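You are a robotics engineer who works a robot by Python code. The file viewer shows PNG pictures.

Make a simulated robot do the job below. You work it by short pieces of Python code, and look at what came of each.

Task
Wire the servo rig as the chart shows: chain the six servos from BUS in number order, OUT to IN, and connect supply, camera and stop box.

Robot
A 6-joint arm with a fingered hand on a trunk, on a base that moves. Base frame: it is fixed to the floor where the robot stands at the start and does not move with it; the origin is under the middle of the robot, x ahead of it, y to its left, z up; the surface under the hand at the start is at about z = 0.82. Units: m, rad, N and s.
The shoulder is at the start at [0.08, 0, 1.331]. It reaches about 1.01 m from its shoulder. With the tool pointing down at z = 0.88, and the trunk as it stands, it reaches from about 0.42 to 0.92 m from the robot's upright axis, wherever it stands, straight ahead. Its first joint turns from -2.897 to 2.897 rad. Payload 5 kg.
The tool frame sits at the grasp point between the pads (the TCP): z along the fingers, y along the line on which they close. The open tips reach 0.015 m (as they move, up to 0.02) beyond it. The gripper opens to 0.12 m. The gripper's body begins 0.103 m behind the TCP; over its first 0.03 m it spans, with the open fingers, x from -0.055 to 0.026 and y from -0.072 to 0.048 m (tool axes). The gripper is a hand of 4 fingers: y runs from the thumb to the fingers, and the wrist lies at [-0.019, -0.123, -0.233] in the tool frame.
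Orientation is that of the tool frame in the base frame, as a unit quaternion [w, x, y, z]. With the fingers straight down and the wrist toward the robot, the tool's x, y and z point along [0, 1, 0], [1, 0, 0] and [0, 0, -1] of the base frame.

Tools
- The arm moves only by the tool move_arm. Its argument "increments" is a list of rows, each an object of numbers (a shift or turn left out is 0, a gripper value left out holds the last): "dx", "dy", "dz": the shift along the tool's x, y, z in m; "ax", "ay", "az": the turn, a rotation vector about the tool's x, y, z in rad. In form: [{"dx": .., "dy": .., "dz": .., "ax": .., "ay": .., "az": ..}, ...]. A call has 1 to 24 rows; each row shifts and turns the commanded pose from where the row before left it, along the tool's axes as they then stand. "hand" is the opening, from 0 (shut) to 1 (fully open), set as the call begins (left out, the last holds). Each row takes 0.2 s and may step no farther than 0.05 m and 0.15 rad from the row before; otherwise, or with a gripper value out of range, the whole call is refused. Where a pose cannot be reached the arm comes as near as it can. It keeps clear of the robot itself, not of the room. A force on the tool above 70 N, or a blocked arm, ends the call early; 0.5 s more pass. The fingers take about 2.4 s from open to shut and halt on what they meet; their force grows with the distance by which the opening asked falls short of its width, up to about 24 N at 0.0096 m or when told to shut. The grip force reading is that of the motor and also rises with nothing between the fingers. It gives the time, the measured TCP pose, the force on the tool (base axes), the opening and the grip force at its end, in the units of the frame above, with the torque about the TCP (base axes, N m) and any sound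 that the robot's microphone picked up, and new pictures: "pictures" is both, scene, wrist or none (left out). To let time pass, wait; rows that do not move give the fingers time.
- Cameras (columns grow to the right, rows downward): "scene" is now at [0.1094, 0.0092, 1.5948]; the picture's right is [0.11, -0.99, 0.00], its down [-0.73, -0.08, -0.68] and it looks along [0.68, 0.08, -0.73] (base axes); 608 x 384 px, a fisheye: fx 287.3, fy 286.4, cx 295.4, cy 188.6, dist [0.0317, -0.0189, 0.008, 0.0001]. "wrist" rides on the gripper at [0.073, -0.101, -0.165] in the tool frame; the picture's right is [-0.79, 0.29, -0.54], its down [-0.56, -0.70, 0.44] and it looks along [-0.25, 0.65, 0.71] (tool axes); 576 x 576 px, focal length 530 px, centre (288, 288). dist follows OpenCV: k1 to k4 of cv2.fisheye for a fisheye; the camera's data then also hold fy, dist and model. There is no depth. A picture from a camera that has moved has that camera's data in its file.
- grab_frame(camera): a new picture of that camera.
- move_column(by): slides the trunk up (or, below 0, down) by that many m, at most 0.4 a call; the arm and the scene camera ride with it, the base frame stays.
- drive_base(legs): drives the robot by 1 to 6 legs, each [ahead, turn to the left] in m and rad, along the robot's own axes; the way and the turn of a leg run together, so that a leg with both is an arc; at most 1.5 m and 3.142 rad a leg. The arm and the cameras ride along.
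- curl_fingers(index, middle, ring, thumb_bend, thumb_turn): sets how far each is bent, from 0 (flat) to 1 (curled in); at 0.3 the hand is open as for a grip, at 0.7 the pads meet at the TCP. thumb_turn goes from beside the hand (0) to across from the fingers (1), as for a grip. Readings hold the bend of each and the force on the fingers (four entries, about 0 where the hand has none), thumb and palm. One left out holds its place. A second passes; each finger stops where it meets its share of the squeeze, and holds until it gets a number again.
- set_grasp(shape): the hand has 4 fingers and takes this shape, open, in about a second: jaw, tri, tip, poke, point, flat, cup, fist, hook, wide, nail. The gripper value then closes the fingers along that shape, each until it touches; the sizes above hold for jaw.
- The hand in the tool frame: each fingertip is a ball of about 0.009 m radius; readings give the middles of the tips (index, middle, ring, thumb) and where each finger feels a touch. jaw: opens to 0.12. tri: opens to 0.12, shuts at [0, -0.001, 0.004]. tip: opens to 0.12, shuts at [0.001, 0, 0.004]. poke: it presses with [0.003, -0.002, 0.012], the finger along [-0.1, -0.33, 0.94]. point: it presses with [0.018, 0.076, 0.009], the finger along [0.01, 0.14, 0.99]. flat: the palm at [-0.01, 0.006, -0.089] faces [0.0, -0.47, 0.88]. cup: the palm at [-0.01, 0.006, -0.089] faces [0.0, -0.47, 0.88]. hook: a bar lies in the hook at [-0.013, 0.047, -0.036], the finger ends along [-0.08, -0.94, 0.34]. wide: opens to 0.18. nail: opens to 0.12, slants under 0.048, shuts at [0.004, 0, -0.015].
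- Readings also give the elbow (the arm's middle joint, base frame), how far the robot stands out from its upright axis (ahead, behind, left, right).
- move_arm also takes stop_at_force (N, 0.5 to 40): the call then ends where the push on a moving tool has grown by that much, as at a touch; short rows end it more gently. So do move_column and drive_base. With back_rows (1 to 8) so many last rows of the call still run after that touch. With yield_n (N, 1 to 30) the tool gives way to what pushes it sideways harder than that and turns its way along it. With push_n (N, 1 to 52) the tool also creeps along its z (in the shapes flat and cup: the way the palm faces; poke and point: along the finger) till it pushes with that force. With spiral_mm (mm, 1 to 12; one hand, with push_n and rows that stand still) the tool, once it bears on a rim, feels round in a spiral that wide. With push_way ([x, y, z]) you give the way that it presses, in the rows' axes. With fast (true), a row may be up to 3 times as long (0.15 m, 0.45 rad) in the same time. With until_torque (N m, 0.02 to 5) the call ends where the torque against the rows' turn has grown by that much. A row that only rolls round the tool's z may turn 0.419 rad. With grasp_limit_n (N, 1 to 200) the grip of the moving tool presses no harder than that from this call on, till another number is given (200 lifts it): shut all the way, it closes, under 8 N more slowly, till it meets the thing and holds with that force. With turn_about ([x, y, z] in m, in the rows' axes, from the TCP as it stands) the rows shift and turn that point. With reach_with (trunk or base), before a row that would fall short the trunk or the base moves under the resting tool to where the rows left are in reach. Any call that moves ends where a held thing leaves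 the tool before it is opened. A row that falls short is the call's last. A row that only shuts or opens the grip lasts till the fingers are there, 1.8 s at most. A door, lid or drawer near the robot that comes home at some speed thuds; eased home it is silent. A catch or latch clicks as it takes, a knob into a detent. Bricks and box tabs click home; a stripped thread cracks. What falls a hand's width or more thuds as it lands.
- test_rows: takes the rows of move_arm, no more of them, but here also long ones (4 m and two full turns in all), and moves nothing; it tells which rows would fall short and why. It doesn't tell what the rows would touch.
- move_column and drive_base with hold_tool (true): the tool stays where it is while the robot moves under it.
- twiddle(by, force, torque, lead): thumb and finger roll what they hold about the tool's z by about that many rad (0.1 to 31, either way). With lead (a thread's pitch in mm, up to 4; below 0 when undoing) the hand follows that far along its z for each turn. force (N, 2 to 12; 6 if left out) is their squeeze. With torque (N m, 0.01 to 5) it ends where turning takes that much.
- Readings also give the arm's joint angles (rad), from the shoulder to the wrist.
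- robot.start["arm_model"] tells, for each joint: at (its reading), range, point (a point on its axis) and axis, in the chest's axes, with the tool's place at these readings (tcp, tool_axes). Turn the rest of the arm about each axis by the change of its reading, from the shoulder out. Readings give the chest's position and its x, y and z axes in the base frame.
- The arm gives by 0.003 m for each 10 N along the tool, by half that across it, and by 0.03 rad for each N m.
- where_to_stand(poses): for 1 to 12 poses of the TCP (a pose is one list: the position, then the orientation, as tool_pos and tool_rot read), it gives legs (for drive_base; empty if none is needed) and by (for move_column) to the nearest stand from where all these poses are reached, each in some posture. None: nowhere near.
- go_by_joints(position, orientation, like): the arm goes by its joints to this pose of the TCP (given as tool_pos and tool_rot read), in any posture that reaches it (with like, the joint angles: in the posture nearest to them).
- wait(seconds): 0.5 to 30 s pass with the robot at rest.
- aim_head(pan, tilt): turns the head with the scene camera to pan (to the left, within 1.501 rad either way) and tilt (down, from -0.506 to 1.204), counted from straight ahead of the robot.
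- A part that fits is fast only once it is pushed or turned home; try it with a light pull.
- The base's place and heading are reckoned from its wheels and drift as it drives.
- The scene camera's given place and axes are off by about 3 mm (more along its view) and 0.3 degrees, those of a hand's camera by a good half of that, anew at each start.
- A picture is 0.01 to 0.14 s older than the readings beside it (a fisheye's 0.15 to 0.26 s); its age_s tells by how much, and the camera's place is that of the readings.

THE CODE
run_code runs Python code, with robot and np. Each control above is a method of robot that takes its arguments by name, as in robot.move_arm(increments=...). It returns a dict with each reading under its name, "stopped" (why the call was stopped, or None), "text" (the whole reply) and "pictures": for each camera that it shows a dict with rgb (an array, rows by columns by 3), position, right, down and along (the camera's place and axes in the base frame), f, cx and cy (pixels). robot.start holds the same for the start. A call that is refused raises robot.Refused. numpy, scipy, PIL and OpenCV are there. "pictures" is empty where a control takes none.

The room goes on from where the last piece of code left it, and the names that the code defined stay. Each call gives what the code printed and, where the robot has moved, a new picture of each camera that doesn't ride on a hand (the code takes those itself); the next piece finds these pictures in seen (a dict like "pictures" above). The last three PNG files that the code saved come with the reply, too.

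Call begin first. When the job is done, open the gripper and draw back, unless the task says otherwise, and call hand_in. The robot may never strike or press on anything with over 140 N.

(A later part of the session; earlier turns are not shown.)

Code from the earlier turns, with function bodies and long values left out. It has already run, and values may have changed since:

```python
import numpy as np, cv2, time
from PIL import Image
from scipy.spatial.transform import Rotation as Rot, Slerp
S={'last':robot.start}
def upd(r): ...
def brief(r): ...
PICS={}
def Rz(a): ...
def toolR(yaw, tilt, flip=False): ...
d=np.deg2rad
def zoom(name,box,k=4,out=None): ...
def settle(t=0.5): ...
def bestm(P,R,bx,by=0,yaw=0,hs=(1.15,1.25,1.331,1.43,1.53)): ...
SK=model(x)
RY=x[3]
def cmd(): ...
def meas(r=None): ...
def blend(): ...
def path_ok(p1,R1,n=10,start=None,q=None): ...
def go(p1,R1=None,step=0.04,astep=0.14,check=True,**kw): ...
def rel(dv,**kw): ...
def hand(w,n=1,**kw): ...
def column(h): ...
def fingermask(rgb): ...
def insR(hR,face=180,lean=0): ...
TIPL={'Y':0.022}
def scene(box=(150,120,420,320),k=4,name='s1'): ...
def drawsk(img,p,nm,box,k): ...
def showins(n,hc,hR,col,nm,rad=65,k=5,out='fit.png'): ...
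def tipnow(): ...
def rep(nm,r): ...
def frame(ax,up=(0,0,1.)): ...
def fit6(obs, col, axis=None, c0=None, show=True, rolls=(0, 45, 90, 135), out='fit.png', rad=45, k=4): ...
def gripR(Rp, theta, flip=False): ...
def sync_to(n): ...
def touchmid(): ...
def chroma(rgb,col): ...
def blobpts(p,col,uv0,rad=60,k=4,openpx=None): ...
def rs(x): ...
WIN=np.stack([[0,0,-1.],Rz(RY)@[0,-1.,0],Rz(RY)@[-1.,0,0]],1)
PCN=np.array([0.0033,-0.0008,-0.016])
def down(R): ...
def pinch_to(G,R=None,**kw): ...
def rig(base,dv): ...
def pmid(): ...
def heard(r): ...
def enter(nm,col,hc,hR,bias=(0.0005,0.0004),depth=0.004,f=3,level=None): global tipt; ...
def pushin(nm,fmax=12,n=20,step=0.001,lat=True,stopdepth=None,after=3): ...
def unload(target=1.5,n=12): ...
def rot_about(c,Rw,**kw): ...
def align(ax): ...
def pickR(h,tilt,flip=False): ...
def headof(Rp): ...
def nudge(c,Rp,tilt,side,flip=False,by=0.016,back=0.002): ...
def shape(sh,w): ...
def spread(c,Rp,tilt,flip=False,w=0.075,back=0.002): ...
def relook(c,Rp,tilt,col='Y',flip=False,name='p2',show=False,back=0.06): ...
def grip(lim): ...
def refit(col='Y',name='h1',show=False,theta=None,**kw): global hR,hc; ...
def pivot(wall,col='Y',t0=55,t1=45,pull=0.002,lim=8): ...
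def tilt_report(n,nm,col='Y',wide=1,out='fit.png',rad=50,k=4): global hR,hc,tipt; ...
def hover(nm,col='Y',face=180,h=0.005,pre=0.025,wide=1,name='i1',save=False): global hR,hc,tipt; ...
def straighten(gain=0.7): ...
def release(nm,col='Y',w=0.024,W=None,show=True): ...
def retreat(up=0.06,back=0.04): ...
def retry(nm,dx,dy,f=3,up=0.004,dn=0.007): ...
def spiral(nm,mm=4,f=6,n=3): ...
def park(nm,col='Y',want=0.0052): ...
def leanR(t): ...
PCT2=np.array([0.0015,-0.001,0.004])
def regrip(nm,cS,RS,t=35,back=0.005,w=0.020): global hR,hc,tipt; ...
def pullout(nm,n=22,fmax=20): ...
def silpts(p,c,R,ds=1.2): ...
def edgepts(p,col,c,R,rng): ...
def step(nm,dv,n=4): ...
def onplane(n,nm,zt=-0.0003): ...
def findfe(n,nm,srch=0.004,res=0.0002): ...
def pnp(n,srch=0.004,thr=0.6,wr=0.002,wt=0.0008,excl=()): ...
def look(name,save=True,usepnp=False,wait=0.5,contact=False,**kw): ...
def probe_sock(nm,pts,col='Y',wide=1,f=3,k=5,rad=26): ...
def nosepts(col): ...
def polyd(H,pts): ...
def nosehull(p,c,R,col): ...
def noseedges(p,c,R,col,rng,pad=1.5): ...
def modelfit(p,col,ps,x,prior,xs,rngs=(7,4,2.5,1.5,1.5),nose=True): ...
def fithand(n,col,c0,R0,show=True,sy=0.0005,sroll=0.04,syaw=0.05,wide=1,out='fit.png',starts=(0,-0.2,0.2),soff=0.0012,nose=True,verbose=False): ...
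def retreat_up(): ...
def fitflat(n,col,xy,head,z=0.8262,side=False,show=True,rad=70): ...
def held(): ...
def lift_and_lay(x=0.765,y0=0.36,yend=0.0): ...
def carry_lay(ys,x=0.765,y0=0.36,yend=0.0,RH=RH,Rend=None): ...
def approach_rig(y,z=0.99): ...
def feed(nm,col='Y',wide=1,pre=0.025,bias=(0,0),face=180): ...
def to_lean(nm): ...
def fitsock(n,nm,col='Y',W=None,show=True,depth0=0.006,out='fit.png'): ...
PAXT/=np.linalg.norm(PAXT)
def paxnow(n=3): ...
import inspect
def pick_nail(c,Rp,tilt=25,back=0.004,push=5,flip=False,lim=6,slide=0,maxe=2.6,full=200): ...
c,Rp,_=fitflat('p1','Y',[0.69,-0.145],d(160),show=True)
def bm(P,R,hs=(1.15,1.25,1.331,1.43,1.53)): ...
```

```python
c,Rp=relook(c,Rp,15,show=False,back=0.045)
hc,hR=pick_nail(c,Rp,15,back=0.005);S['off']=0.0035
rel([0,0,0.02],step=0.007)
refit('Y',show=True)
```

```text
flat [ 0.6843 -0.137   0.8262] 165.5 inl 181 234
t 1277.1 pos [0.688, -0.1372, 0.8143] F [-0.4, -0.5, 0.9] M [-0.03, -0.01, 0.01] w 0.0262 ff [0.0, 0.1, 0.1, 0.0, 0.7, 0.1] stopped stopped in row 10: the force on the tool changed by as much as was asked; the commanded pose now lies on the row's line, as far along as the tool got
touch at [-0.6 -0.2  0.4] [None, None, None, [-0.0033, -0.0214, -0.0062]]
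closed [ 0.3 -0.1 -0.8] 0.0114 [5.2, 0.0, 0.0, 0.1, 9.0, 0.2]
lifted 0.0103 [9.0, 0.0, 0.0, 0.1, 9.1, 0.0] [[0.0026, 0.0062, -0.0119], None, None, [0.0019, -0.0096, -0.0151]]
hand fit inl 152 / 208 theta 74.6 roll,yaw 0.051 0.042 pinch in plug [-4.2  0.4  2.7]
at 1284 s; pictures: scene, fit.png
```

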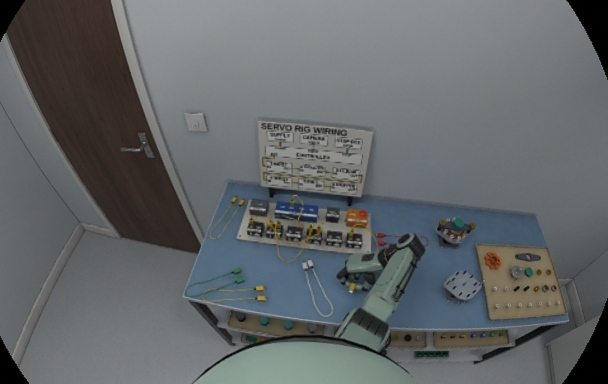

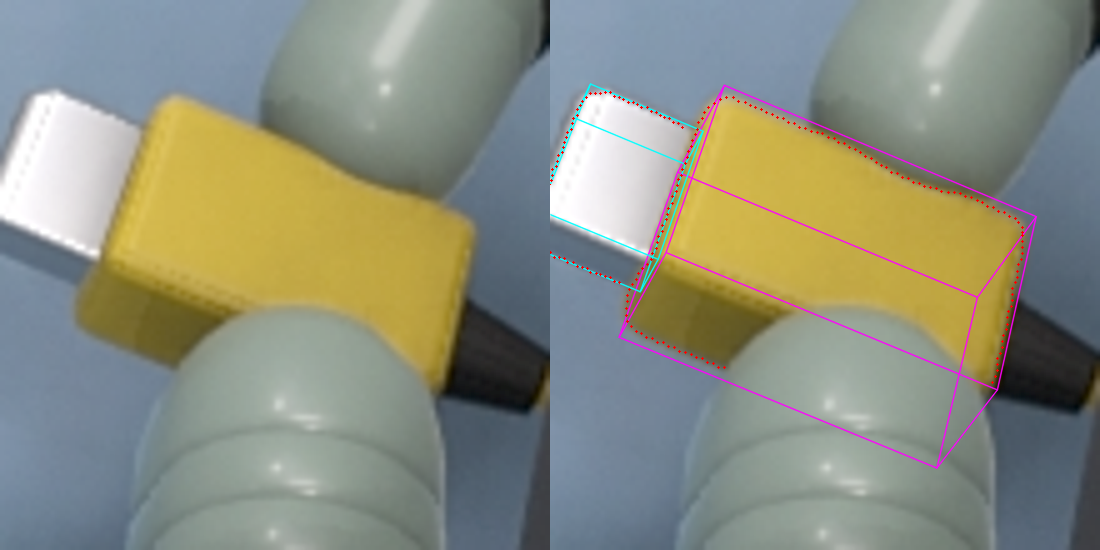

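```python
pinch_to([0.72,-0.12,0.92],step=0.012);held()
pinch_to([0.78,-0.09,0.97],toolR(d(-25),d(25),True),step=0.012,astep=0.08);held();column(1.331)
pinch_to([0.86,-0.07,0.97],toolR(d(-10),d(50),True),step=0.012,astep=0.08);held()
pivot(rig(SK['6I'],[0.011,-0.012,0]),'Y',t0=60,t1=42)
Image.fromarray(PICS['h1']['rgb']).save('w.png');scene()
```

```text
hand fit inl 110 / 181 theta 75.2 roll,yaw -0.018 0.112 pinch in plug [-3.8  0.4  4.1]
t 1298.3 pos [0.9456, -0.0689, 0.8853] F [2.9, -1.6, 3.1] M [0.01, 0.2, -0.13] w 0.0078 ff [8.4, 0.0, 0.0, 0.0, 8.5, 0.1] stopped None
pull [2.5, -0.35, 0.65] [8.3, 0.0, 0.0, 0.0, 8.2, 0.0]
turn [2.1, -0.36, 0.8] [9.1, 0.0, 0.0, 0.0, 9.0, 0.1]
hand fit inl 129 / 173 theta 56.4 roll,yaw -0.009 -0.015 pinch in plug [-3.9 -1.1  2.2]
at 1312 s; pictures: scene, fit.png, w.png, s1.png
```

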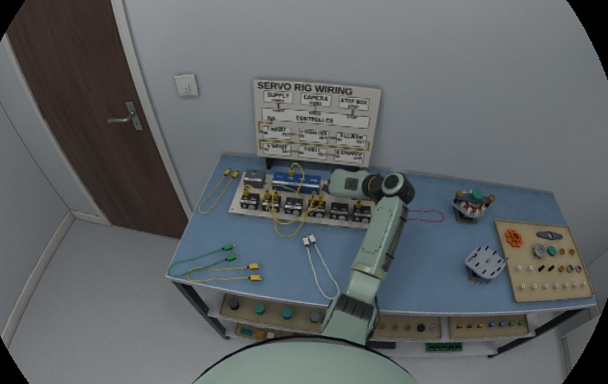

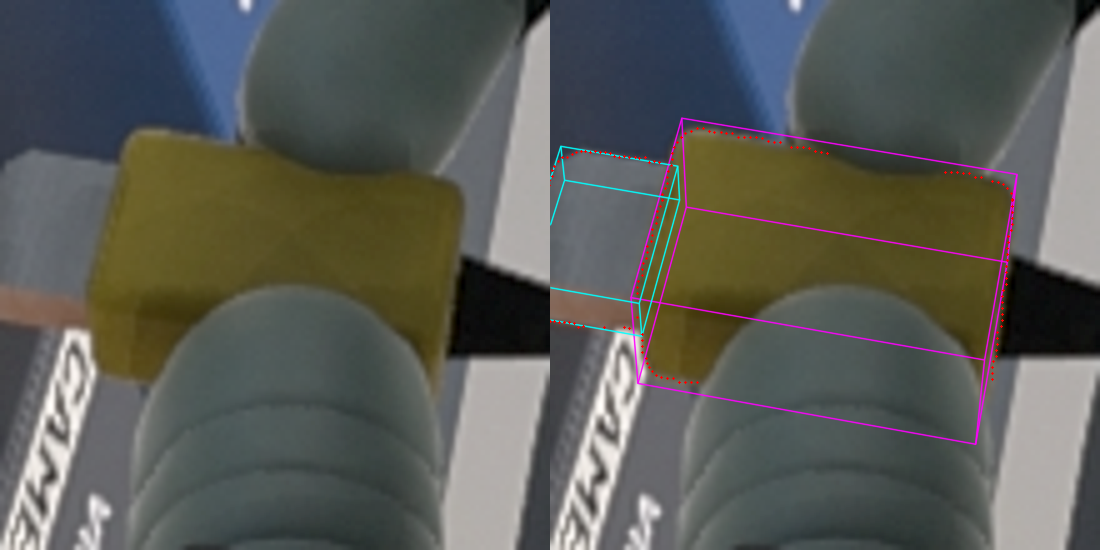

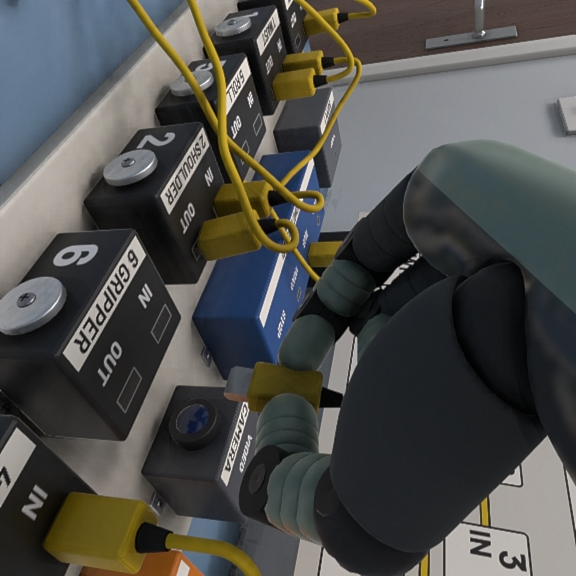

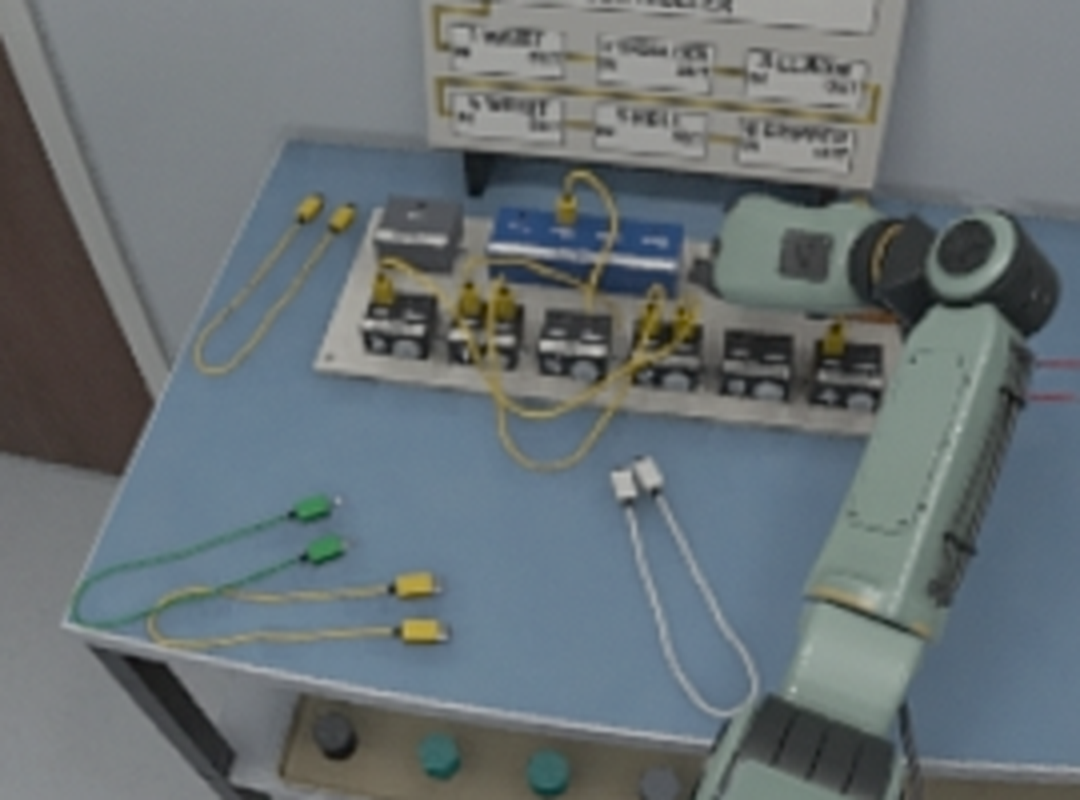

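```python
Ri=insR(hR,180);tipt=hc+hR[:,0]*TIPL['Y']
go(SK['6I']+[0,0,0.028]-Ri@tipt,Ri,step=0.01,astep=0.08)
r=go(SK['6I']+[0,0,0.004]-Ri@tipt,Ri,step=0.003,stop_at_force=3);r=settle();print(r['mean force'],r['moment'],r['finger forces'],r.get('touch'))
look('i1',usepnp=True);hc,hR=fithand('i1','Y',hc,hR,show=False);showins('i1',hc,hR,'Y','6I',rad=50,k=4,out='z1.png');sync_to('i1')
```

```text
[0.26, -0.33, 0.95] [0.03, 0.02, 0.02] [12.0, 0.0, 0.0, 0.0, 12.1, 0.1] [[0.0032, 0.006, -0.0117], None, None, [0.0025, -0.0101, -0.0144]]
hand fit inl 141 / 183 theta 57.5 roll,yaw -0.005 -0.009 pinch in plug [-4.  -0.9  2.2]
tip-socket (rig frame, mm) [-0.48 -0.47  3.63] axis [-0.02   0.003 -1.   ] wide [-0.002 -1.    -0.002]
at 1317 s; pictures: scene, i1.png, z1.png
```

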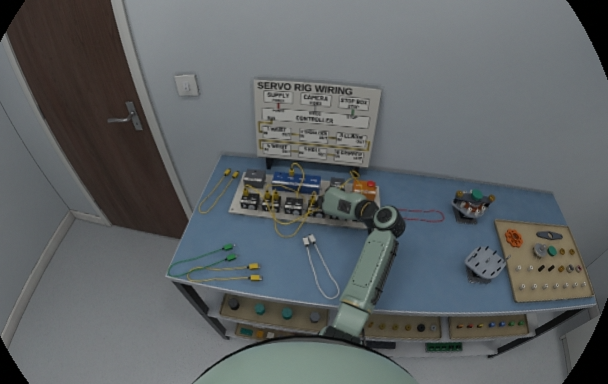

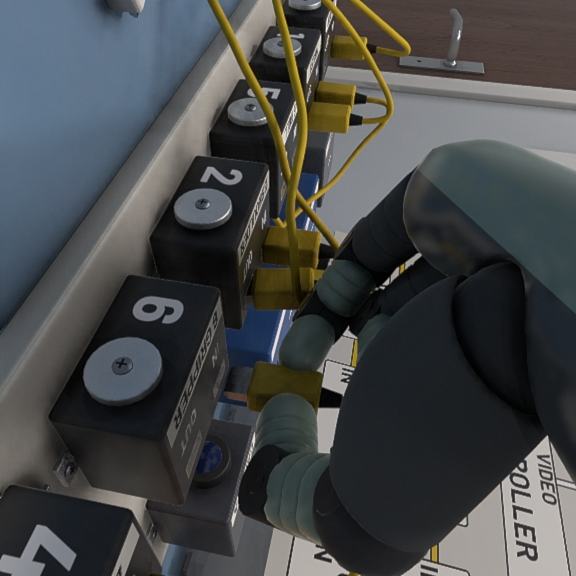

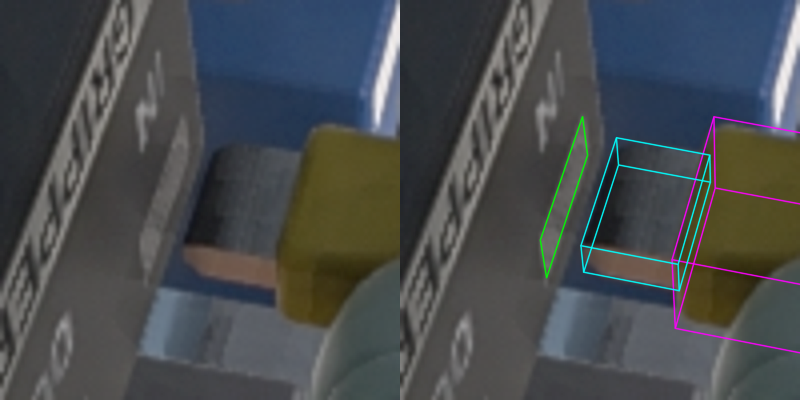

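```python
r=enter('6I','Y',hc,hR,bias=(0,0),level=180)
look('i2',usepnp=True,contact=True,save=False);showins('i2',hc,hR,'Y','6I',rad=42,k=6,out='z1.png');r=S['last'];print(r['mean force'],r['moment'],r['finger forces'],r.get('touch'))
zoom('i2',(220,220,400,420),5)
```

```text
t 1320.2 pos [0.9066, -0.0528, 0.8869] F [-0.2, -0.6, 1.0] M [0.05, -0.01, 0.05] w 0.0053 ff [23.3, 0.0, 0.0, 0.0, 23.4, 0.0] stopped stopped in row 10: the force on the tool changed by as much as was asked; the commanded pose now lies on the row's line, as far along as the tool got
tip [-0.1  0.2  0. ] F [-0.2, -0.6, 1.0] None ff [23.3, 0.0, 0.0, 0.0, 23.4, 0.0] w 0.0053 stop True
tip-socket (rig frame, mm) [-0.33  0.43  0.25] axis [-0.003  0.007 -1.   ] wide [-0.001 -1.    -0.006]
[-0.29, -1.2, 1.19] [0.11, 0.04, -0.01] [14.6, 0.0, 0.0, 0.0, 13.6, 0.1] [[0.0063, 0.0062, -0.0144], None, None, [0.0022, -0.0095, -0.0144]]
at 1321 s; pictures: scene, z1.png, i2_z.png
```

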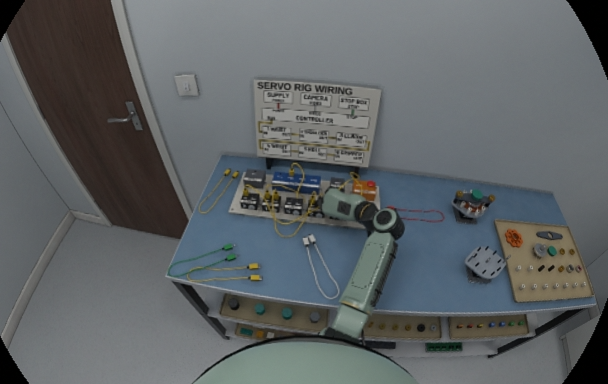

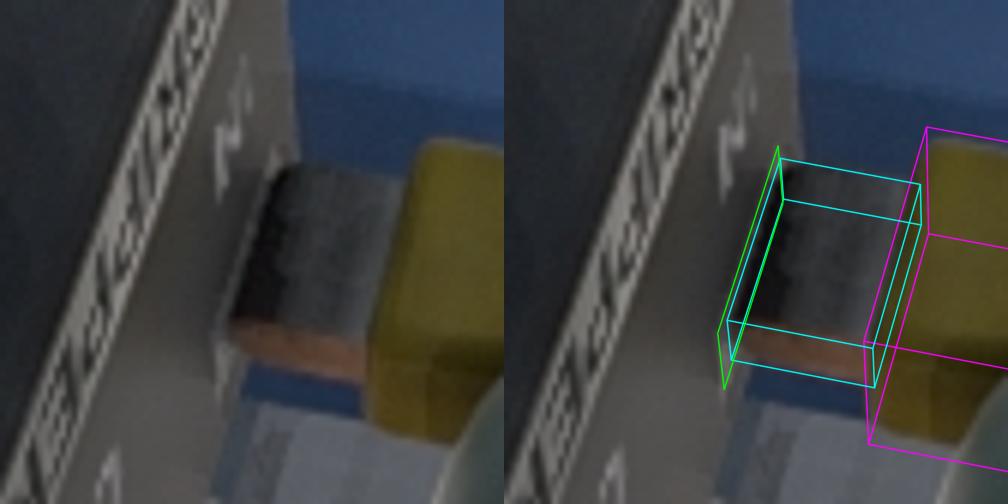

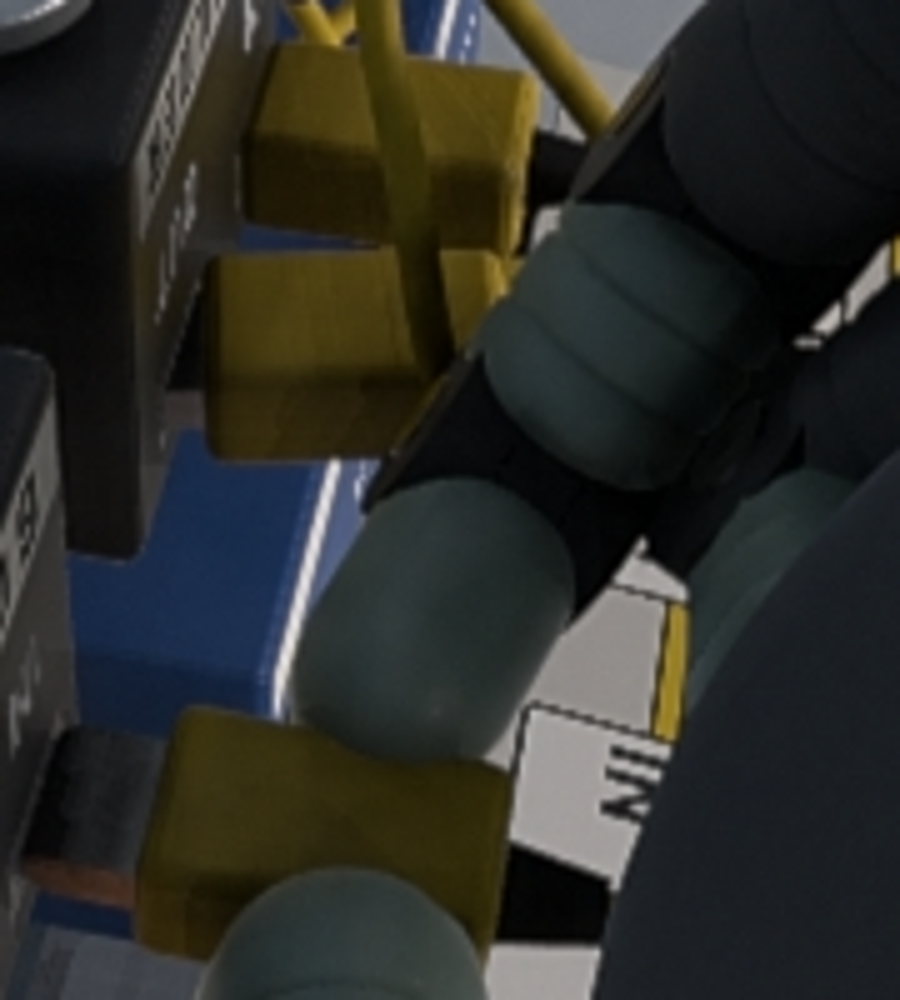

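```python
sync_to('i2');P,R=cmd()
tip=P+R@tipt
R2=Rot.from_rotvec(Rz(RY)@[d(4.5),0,0]).as_matrix()@R
go(rig(SK['6I'],[0,0,0.001])-R2@tipt,R2,astep=0.02,free=False)
r=settle();print(r['mean force'],r['moment'],r['finger forces'])
for k in range(5):
    r=step('6I',[0,0,-0.001]);print('   M',r['moment'],r['finger forces'])
    if r['mean force'][2]>4: break
look('i2',usepnp=True,contact=True,save=False);showins('i2',hc,hR,'Y','6I',rad=42,k=6,out='z1.png')
zoom('i2',(220,220,400,420),5)
```

```text
[-0.18, -0.17, 0.11] [-0.02, 0.01, 0.0] [13.3, 0.1, 0.0, 0.0, 13.3, 0.0]
[ 1.2 -0.4 -0.1] [-0.26, -0.12, 0.44] []
   M [0.0, 0.03, -0.01] [13.5, 0.0, 0.0, 0.1, 13.4, 0.1]
[ 1.6 -1.1 -1.3] [-0.74, 0.01, 0.92] []
   M [0.06, 0.02, -0.03] [13.6, 0.0, 0.0, 0.0, 13.5, 0.0]
[ 1.3 -1.1 -1.8] [-0.3, -0.06, 1.94] []
   M [0.01, 0.04, -0.03] [13.6, 0.0, 0.0, 0.0, 13.4, 0.1]
[ 1.1  0.1 -2.6] [-0.57, 0.29, 2.48] []
   M [0.05, 0.05, -0.01] [25.2, 0.0, 0.1, 0.0, 24.2, 0.0]
[ 0.9  0.3 -2.6] [0.07, 0.44, 2.57] []
   M [0.06, 0.06, 0.01] [25.0, 0.0, 0.0, 0.0, 23.9, 0.0]
pnp: none
tip-socket (rig frame, mm) [ 0.15 -0.07 -2.08] axis [ 0.002  0.082 -0.997] wide [-0.    -0.997 -0.082]
at 1329 s; pictures: scene, z1.png, i2_z.png
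```

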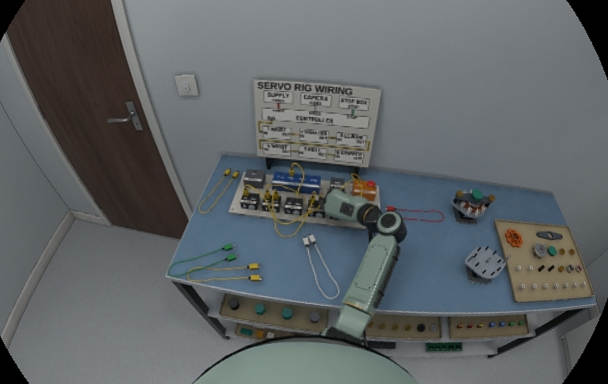

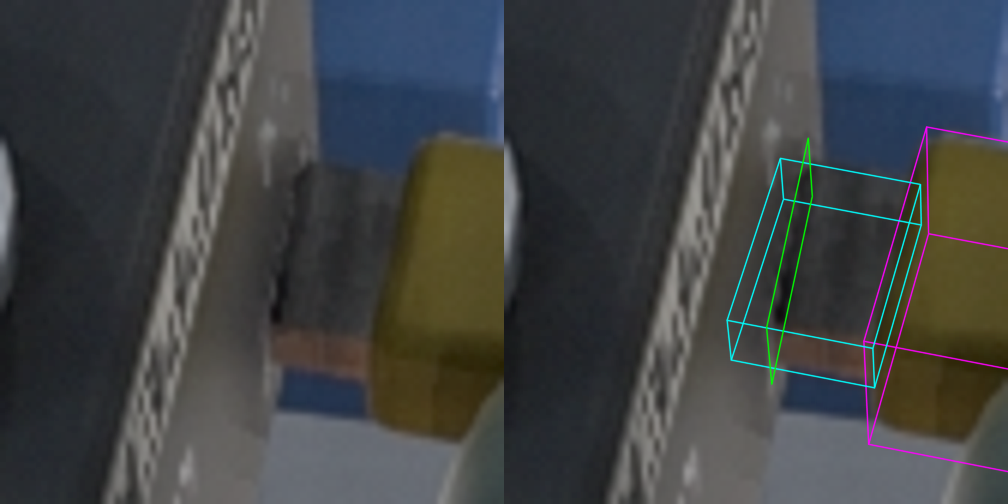

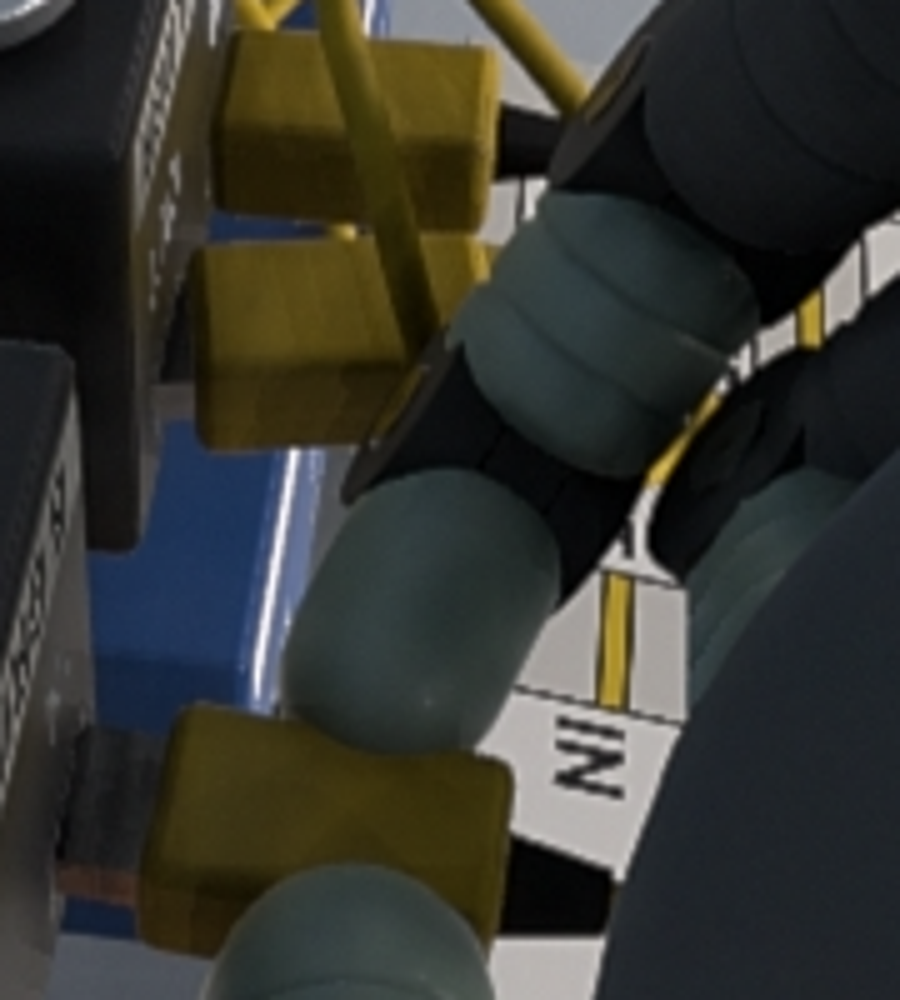

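```python
pushin('6I',fmax=6.5,n=7)
r=S['last'];print(r['moment'])
unload()
r=hand(0.019,4);r=rel([0,-0.0015,0],free=False);r=settle();print(r['mean force'],r['finger forces'],r['gripper_width'])
look('r1',usepnp=True,save=False);sync_to('r1');cS,RS,dep=fitsock('r1','6I',depth0=0.004)
zoom('r1',(220,220,400,420),5)
```

```text
-2.8:(-1.0 0.3 4.8) | -4.3:(-0.4 0.5 4.9) | -4.7:(0.1 0.7 5.8) | -4.9:(0.6 1.0 7.3)
ff [25.3, 0.0, 0.0, 0.0, 24.0, 0.1] stopped None snap False
[0.05, 0.11, 0.0]
[-0.72, -0.61, 0.13] [0.0, 0.0, 0.0, 0.1, 0.1, 0.0] 0.0202
pnp: none
in socket 6I depth mm 4.2 axis [-0.043  0.067 -0.997] inl 101 114
at 1339 s; pictures: scene, fit.png, r1_z.png
```

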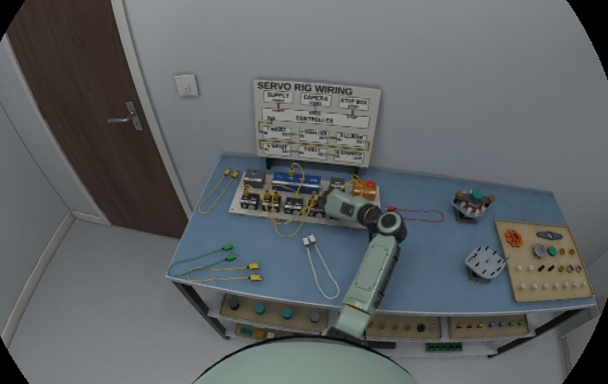

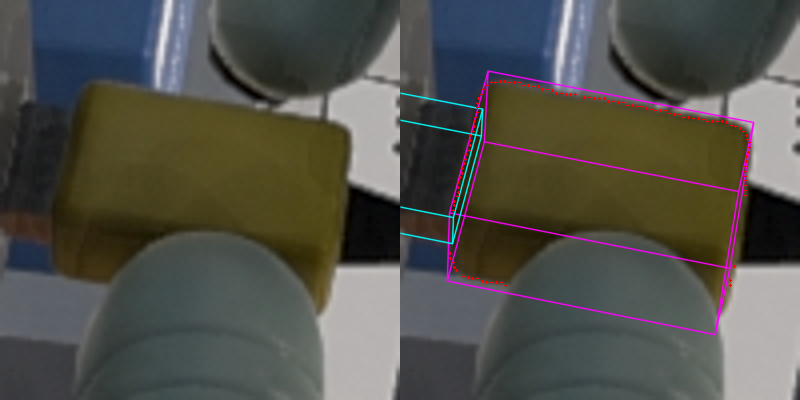

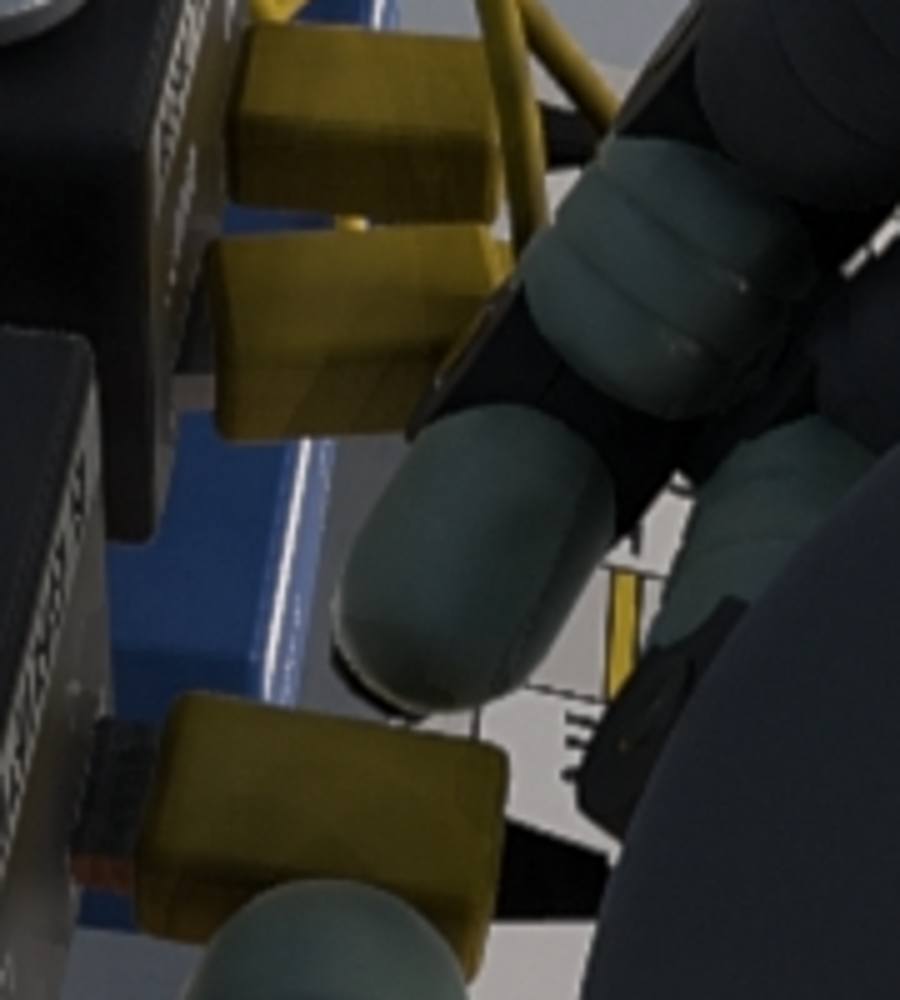

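```python
R=cmd()[1]
r=rel(-0.010*R[:,2]+[0,0,0.001],step=0.002,stop_at_force=2.5);r=settle();print(r['mean force'])
r=rel(-0.010*R[:,2]+[0,-0.001,0.002],step=0.002,stop_at_force=2.5);r=settle();print(r['mean force'])
look('w',usepnp=False,save=True)
zoom('w',(180,200,400,420),4)
```

```text
[0.12, 0.29, -0.26]
[-0.36, -0.11, 0.15]
at 1344 s; pictures: scene, w.png, w_z.png
```

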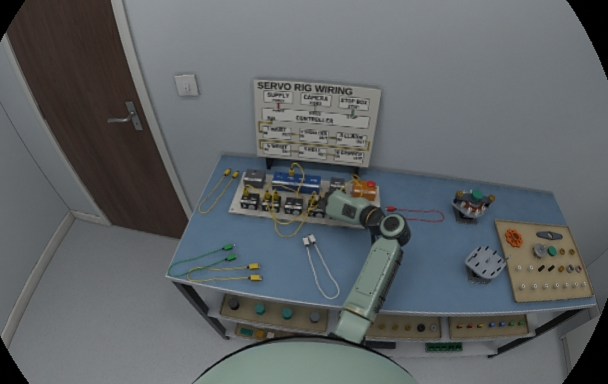

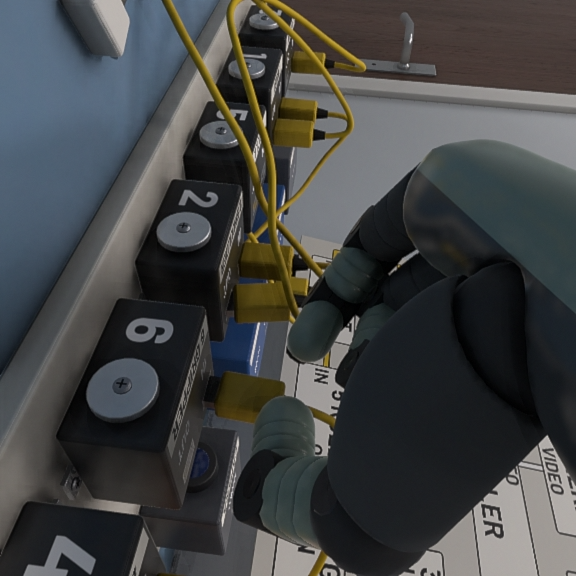

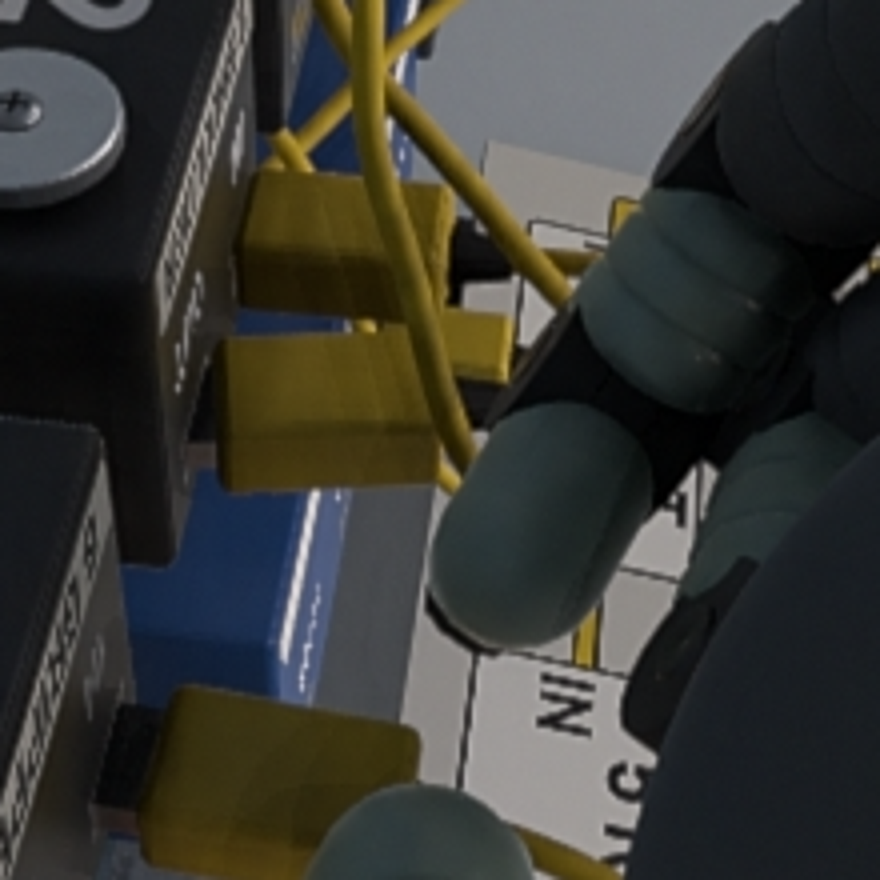

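```python
retreat(up=0.09,back=0.02);shape('tip',0.024)
go(rig(SK['2O'],[-0.03,0.05,0.14]),leanR(30),step=0.025,astep=0.1)
go(rig(SK['2O'],[-0.015,0.03,0.085]),leanR(30),step=0.02)
look('g1',usepnp=True);sync_to('g1')
c2,R2,dep=fitsock('g1','2O',depth0=0.004,show=True)
cS,RS,dep=fitsock('g1','6I',depth0=0.004,show=False)
```

```text
in socket 2O depth mm 7.5 axis [-0.089 -0.186 -0.978] inl 55 62
in socket 6I depth mm 3.2 axis [-0.006  0.035 -0.999] inl 31 38
at 1356 s; pictures: scene, g1.png, fit.png
```

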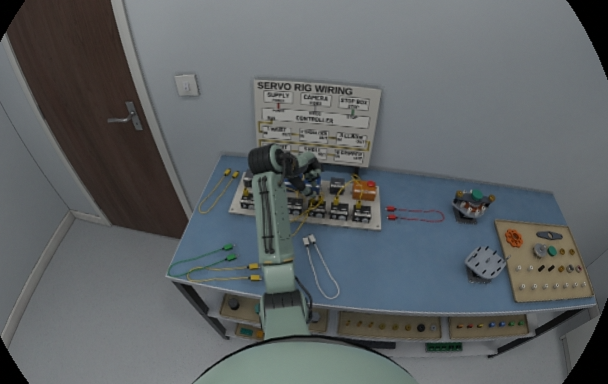

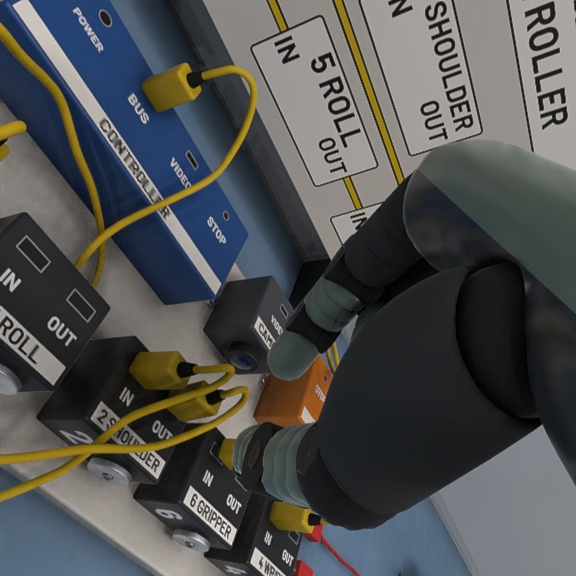

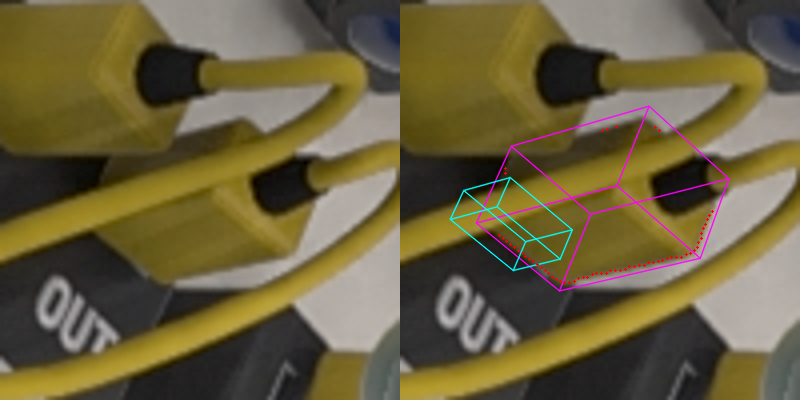

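```python
R=leanR(33)@align(PAXT);cN=SK['2O']+[0,0,TIPL['Y']-0.0055];G=cN+[0.001,0.002,0.005];hand(0.020,4)
go(G+[0,-0.012,0.045]-R@PCT2,R,step=0.015)
r=go(G+[0,-0.012,0.0]-R@PCT2,R,step=0.003,stop_at_force=4);r=settle();print(r['mean force'],r.get('touch'),np.round((meas()[0]+R@PCT2-G)*1e3,1))
r=go(G-R@PCT2,R,step=0.002,stop_at_force=4,free=False);r=settle();print(r['mean force'],r.get('touch'),np.round((meas()[0]+R@PCT2-G)*1e3,1))
look('g2',usepnp=True);sync_to('g2');c2,R2,dep=fitsock('g2','2O',depth0=0.007)
```

```text
[-0.15, 0.36, 0.26] None [  0.8 -11.2  -0. ]
[-0.22, -0.22, 0.11] None [ 2.2 -0.1 -1. ]
in socket 2O depth mm 5.7 axis [-0.034 -0.026 -0.999] inl 6 6
at 1365 s; pictures: scene, g2.png, fit.png
```

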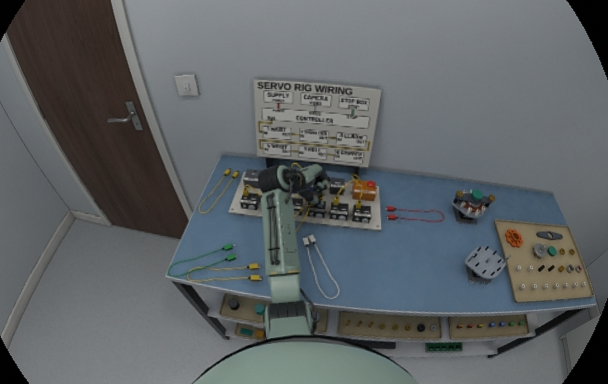

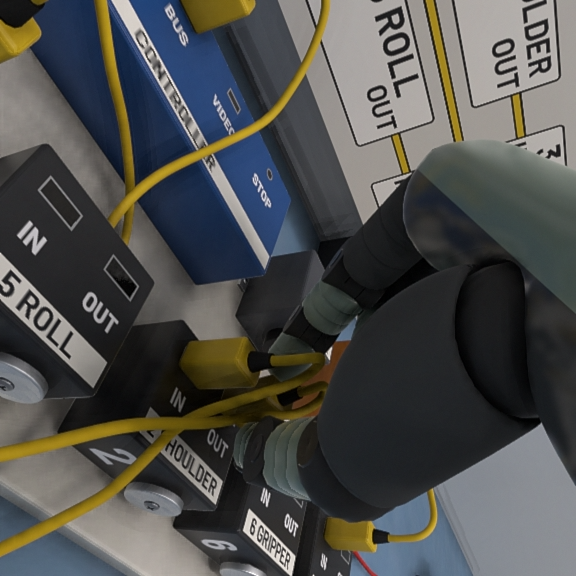

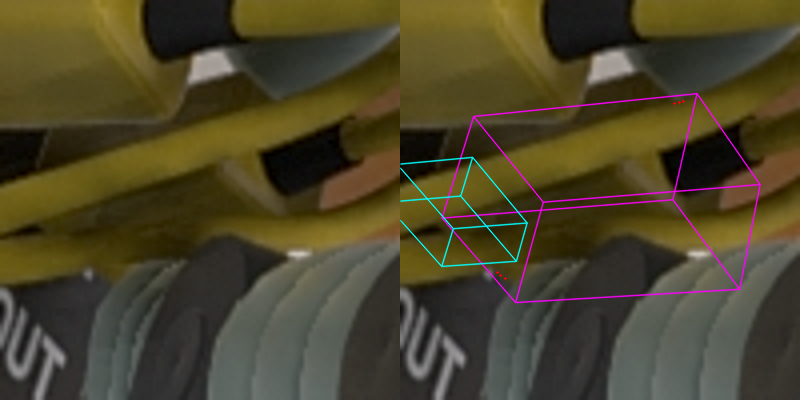

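```python
go(G-R@PCT2,R,free=False)
r=upd(robot.move_arm(increments=[{}]*7,hand=0,grasp_limit_n=15));brief(r);print(r['fingertips'],r.get('touch'))
r=settle();print(r['mean force'])
P,R=cmd();hc=R.T@(cN+[0.001,0.002,0]-P);hR=R.T@WIN;tipt=hc+hR[:,0]*TIPL['Y'];S['pax']=PAXT.copy();S['pc']=pmid();S['off']=0
step('2O',[-0.001,-0.002,0])
ok=pushin('2O',fmax=14,n=16)
look('i2',usepnp=True,contact=True,save=False);showins('i2',hc,hR,'Y','2O',rad=42,k=6,out='z1.png')
```

```text
t 1367.9 pos [0.8987, -0.0063, 0.8909] F [1.0, -2.1, 2.3] M [-0.02, -0.09, -0.01] w 0.0041 ff [15.2, 0.0, 0.0, 0.1, 13.3, 0.0] stopped None
[[0.0025, 0.012, 0.0064], [-0.0108, -0.0029, -0.0688], [-0.0327, -0.0061, -0.0775], [-0.0012, -0.0128, 0.0035]] [[0.0028, 0.0063, 0.0051], None, None, [0.0012, -0.006, 0.0039]]
[1.15, -1.08, 2.08]
[ 0.4  0.7 -6.2] [1.53, 1.38, 1.49] []
-6.4:(2.2 0.8 3.6) | -6.0:(1.7 0.6 5.6) | -6.1:(1.1 1.0 5.7) | -5.6:(0.2 0.7 6.8) | -5.7:(1.1 0.9 7.5) | -5.9:(1.4 1.4 8.5) | -6.3:(0.1 0.7 10.2) | -6.7:(0.8 1.1 11.7) | -7.8:(-0.7 -0.3 12.9) | -8.3:(0.2 -0.7 13.5) | -9.2:(-0.5 0.1 13.9) | -9.3:(-1.1 -1.0 13.7) | -9.8:(-1.4 -0.7 15.7)
ff [15.5, 0.0, 0.1, 0.0, 17.7, 0.1] stopped None snap False
tip-socket (rig frame, mm) [ 0.38  1.64 -9.55] axis [ 0.009 -0.005 -1.   ] wide [-0.005 -1.     0.005]
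at 1382 s; pictures: scene, z1.png
```

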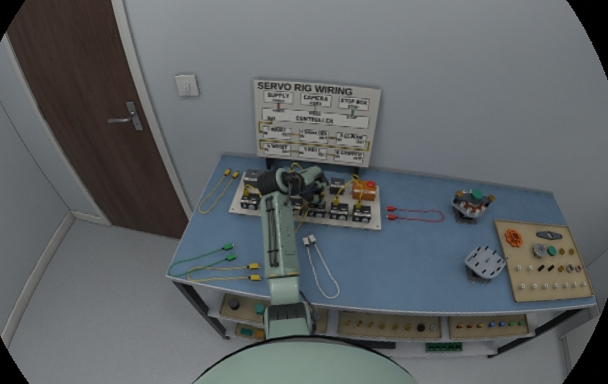

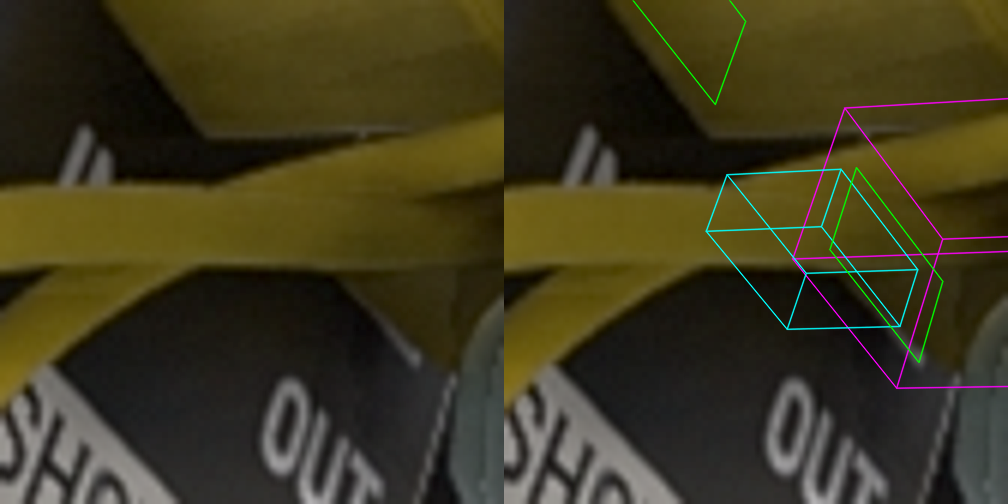

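```python
F=unload();print(F)
pullout('2O',n=16,fmax=14)
r=settle();print(r['mean force'],r['fingertips'],r.get('touch'))
look('i2',usepnp=True,contact=True,save=False);showins('i2',hc,hR,'Y','2O',rad=55,k=5,out='z1.png')
```

```text
t 1382.9 pos [0.8996, -0.0077, 0.8873] F [-0.7, -0.2, 12.0] M [-0.01, -0.05, -0.06] w 0.004 ff [15.8, 0.0, 0.1, 0.1, 16.8, 0.0] stopped None
t 1384.2 pos [0.8991, -0.0078, 0.8876] F [1.7, -0.8, 7.4] M [0.04, -0.02, -0.05] w 0.0035 ff [16.0, 0.0, 0.0, 0.1, 15.9, 0.0] stopped None
[0.54 1.18 0.93]
-8.4:(-0.1 0.8 -0.4) | -6.5:(-1.3 0.8 -4.1) | -5.2:(-0.2 1.0 -3.5) | -0.6:(0.5 0.0 0.9)heard: pop | -0.5:(-0.2 0.2 0.1) | 0.2:(0.4 0.2 -0.5) | 3.8:(0.4 0.2 0.0)
ff [15.5, 0.0, 0.1, 0.1, 15.1, 0.0] None
[-0.39, -0.22, 0.14] [[0.0037, 0.0117, 0.0056], [-0.0108, -0.0029, -0.0688], [-0.033, -0.0055, -0.0778], [-0.0023, -0.0117, 0.0029]] [[0.0026, 0.0058, 0.0054], None, None, [-0.0013, -0.0049, 0.0038]]
tip-socket (rig frame, mm) [-0.5   0.17  2.88] axis [-0.002 -0.004 -1.   ] wide [-0.002 -1.     0.004]
at 1397 s; pictures: scene, z1.png
```

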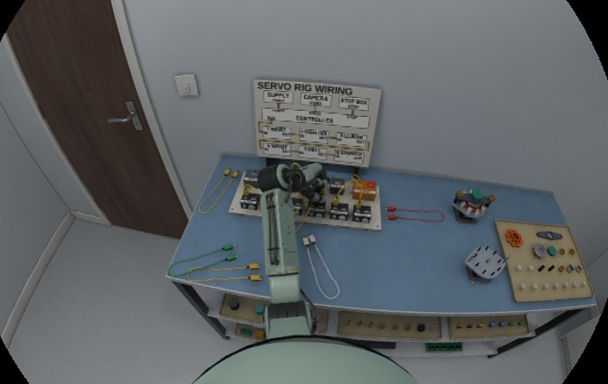

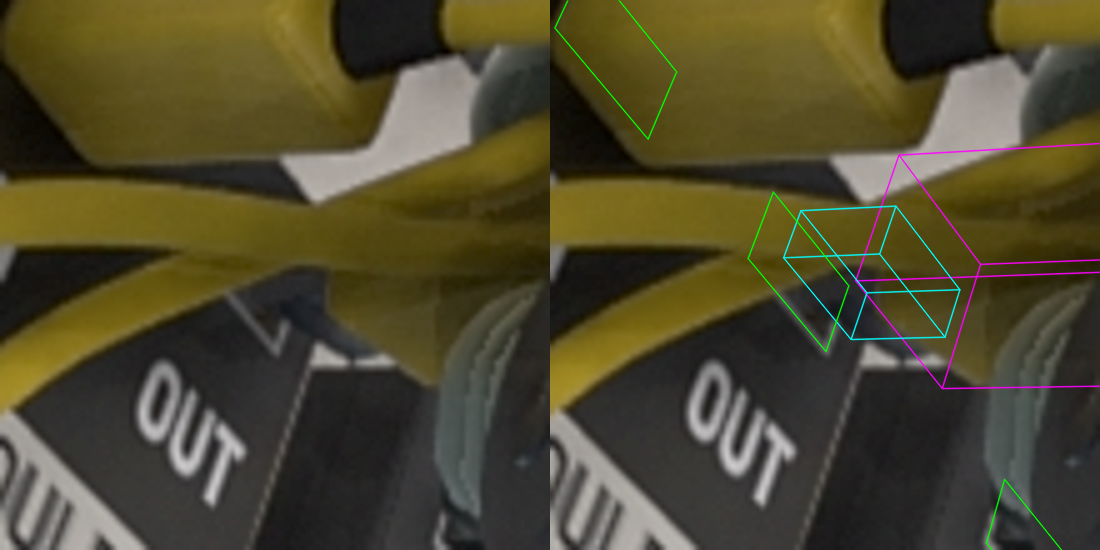

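```python
sync_to('i2')
rel([0,0,0.008],step=0.003)
rel(Rz(RY)@[0.030,-0.012,0.004],step=0.004)
r=settle();print(r['mean force'],r['finger forces'])
S['pax']=paxnow();print(S['pax'])
look('h1',usepnp=True,save=False);Image.fromarray(PICS['h1']['rgb']).save('w.png')
hc,hR=fithand('h1','Y',hc,hR,wide=2,sroll=0.12,syaw=0.12,starts=(0,-0.25,0.25,-0.5,0.5),verbose=True);sync_to('h1')
```

```text
[0.26, 0.11, -0.01] [15.4, 0.0, 0.0, 0.0, 15.0, 0.1]
[0.2468 0.9627 0.1111]
[(np.float64(-16.2), 62, 24.2), (np.float64(-16.1), 60, 24.0), (np.float64(-16.1), 60, 23.9), (np.float64(-15.9), 59, 24.0), (np.float64(-15.8), 61, 23.9), (np.float64(-15.8), 62, 23.8), (np.float64(-15.8), 60, 23.7), (np.float64(-15.7), 60, 23.8), (np.float64(-15.7), 60, 23.8), (np.float64(-15.6), 61, 23.8), (np.float64(-15.5), 61, 23.7), (np.float64(-15.5), 62, 23.8), (np.float64(-15.3), 62, 23.7), (np.float64(-15.3), 61, 23.8), (np.float64(-15.2), 59, 23.7)]
hand fit inl 62 / 73 theta 24.2 roll,yaw -0.145 0.008 pinch in plug [-5.5  1.1  0.1]
at 1407 s; pictures: scene, w.png, fit.png
```

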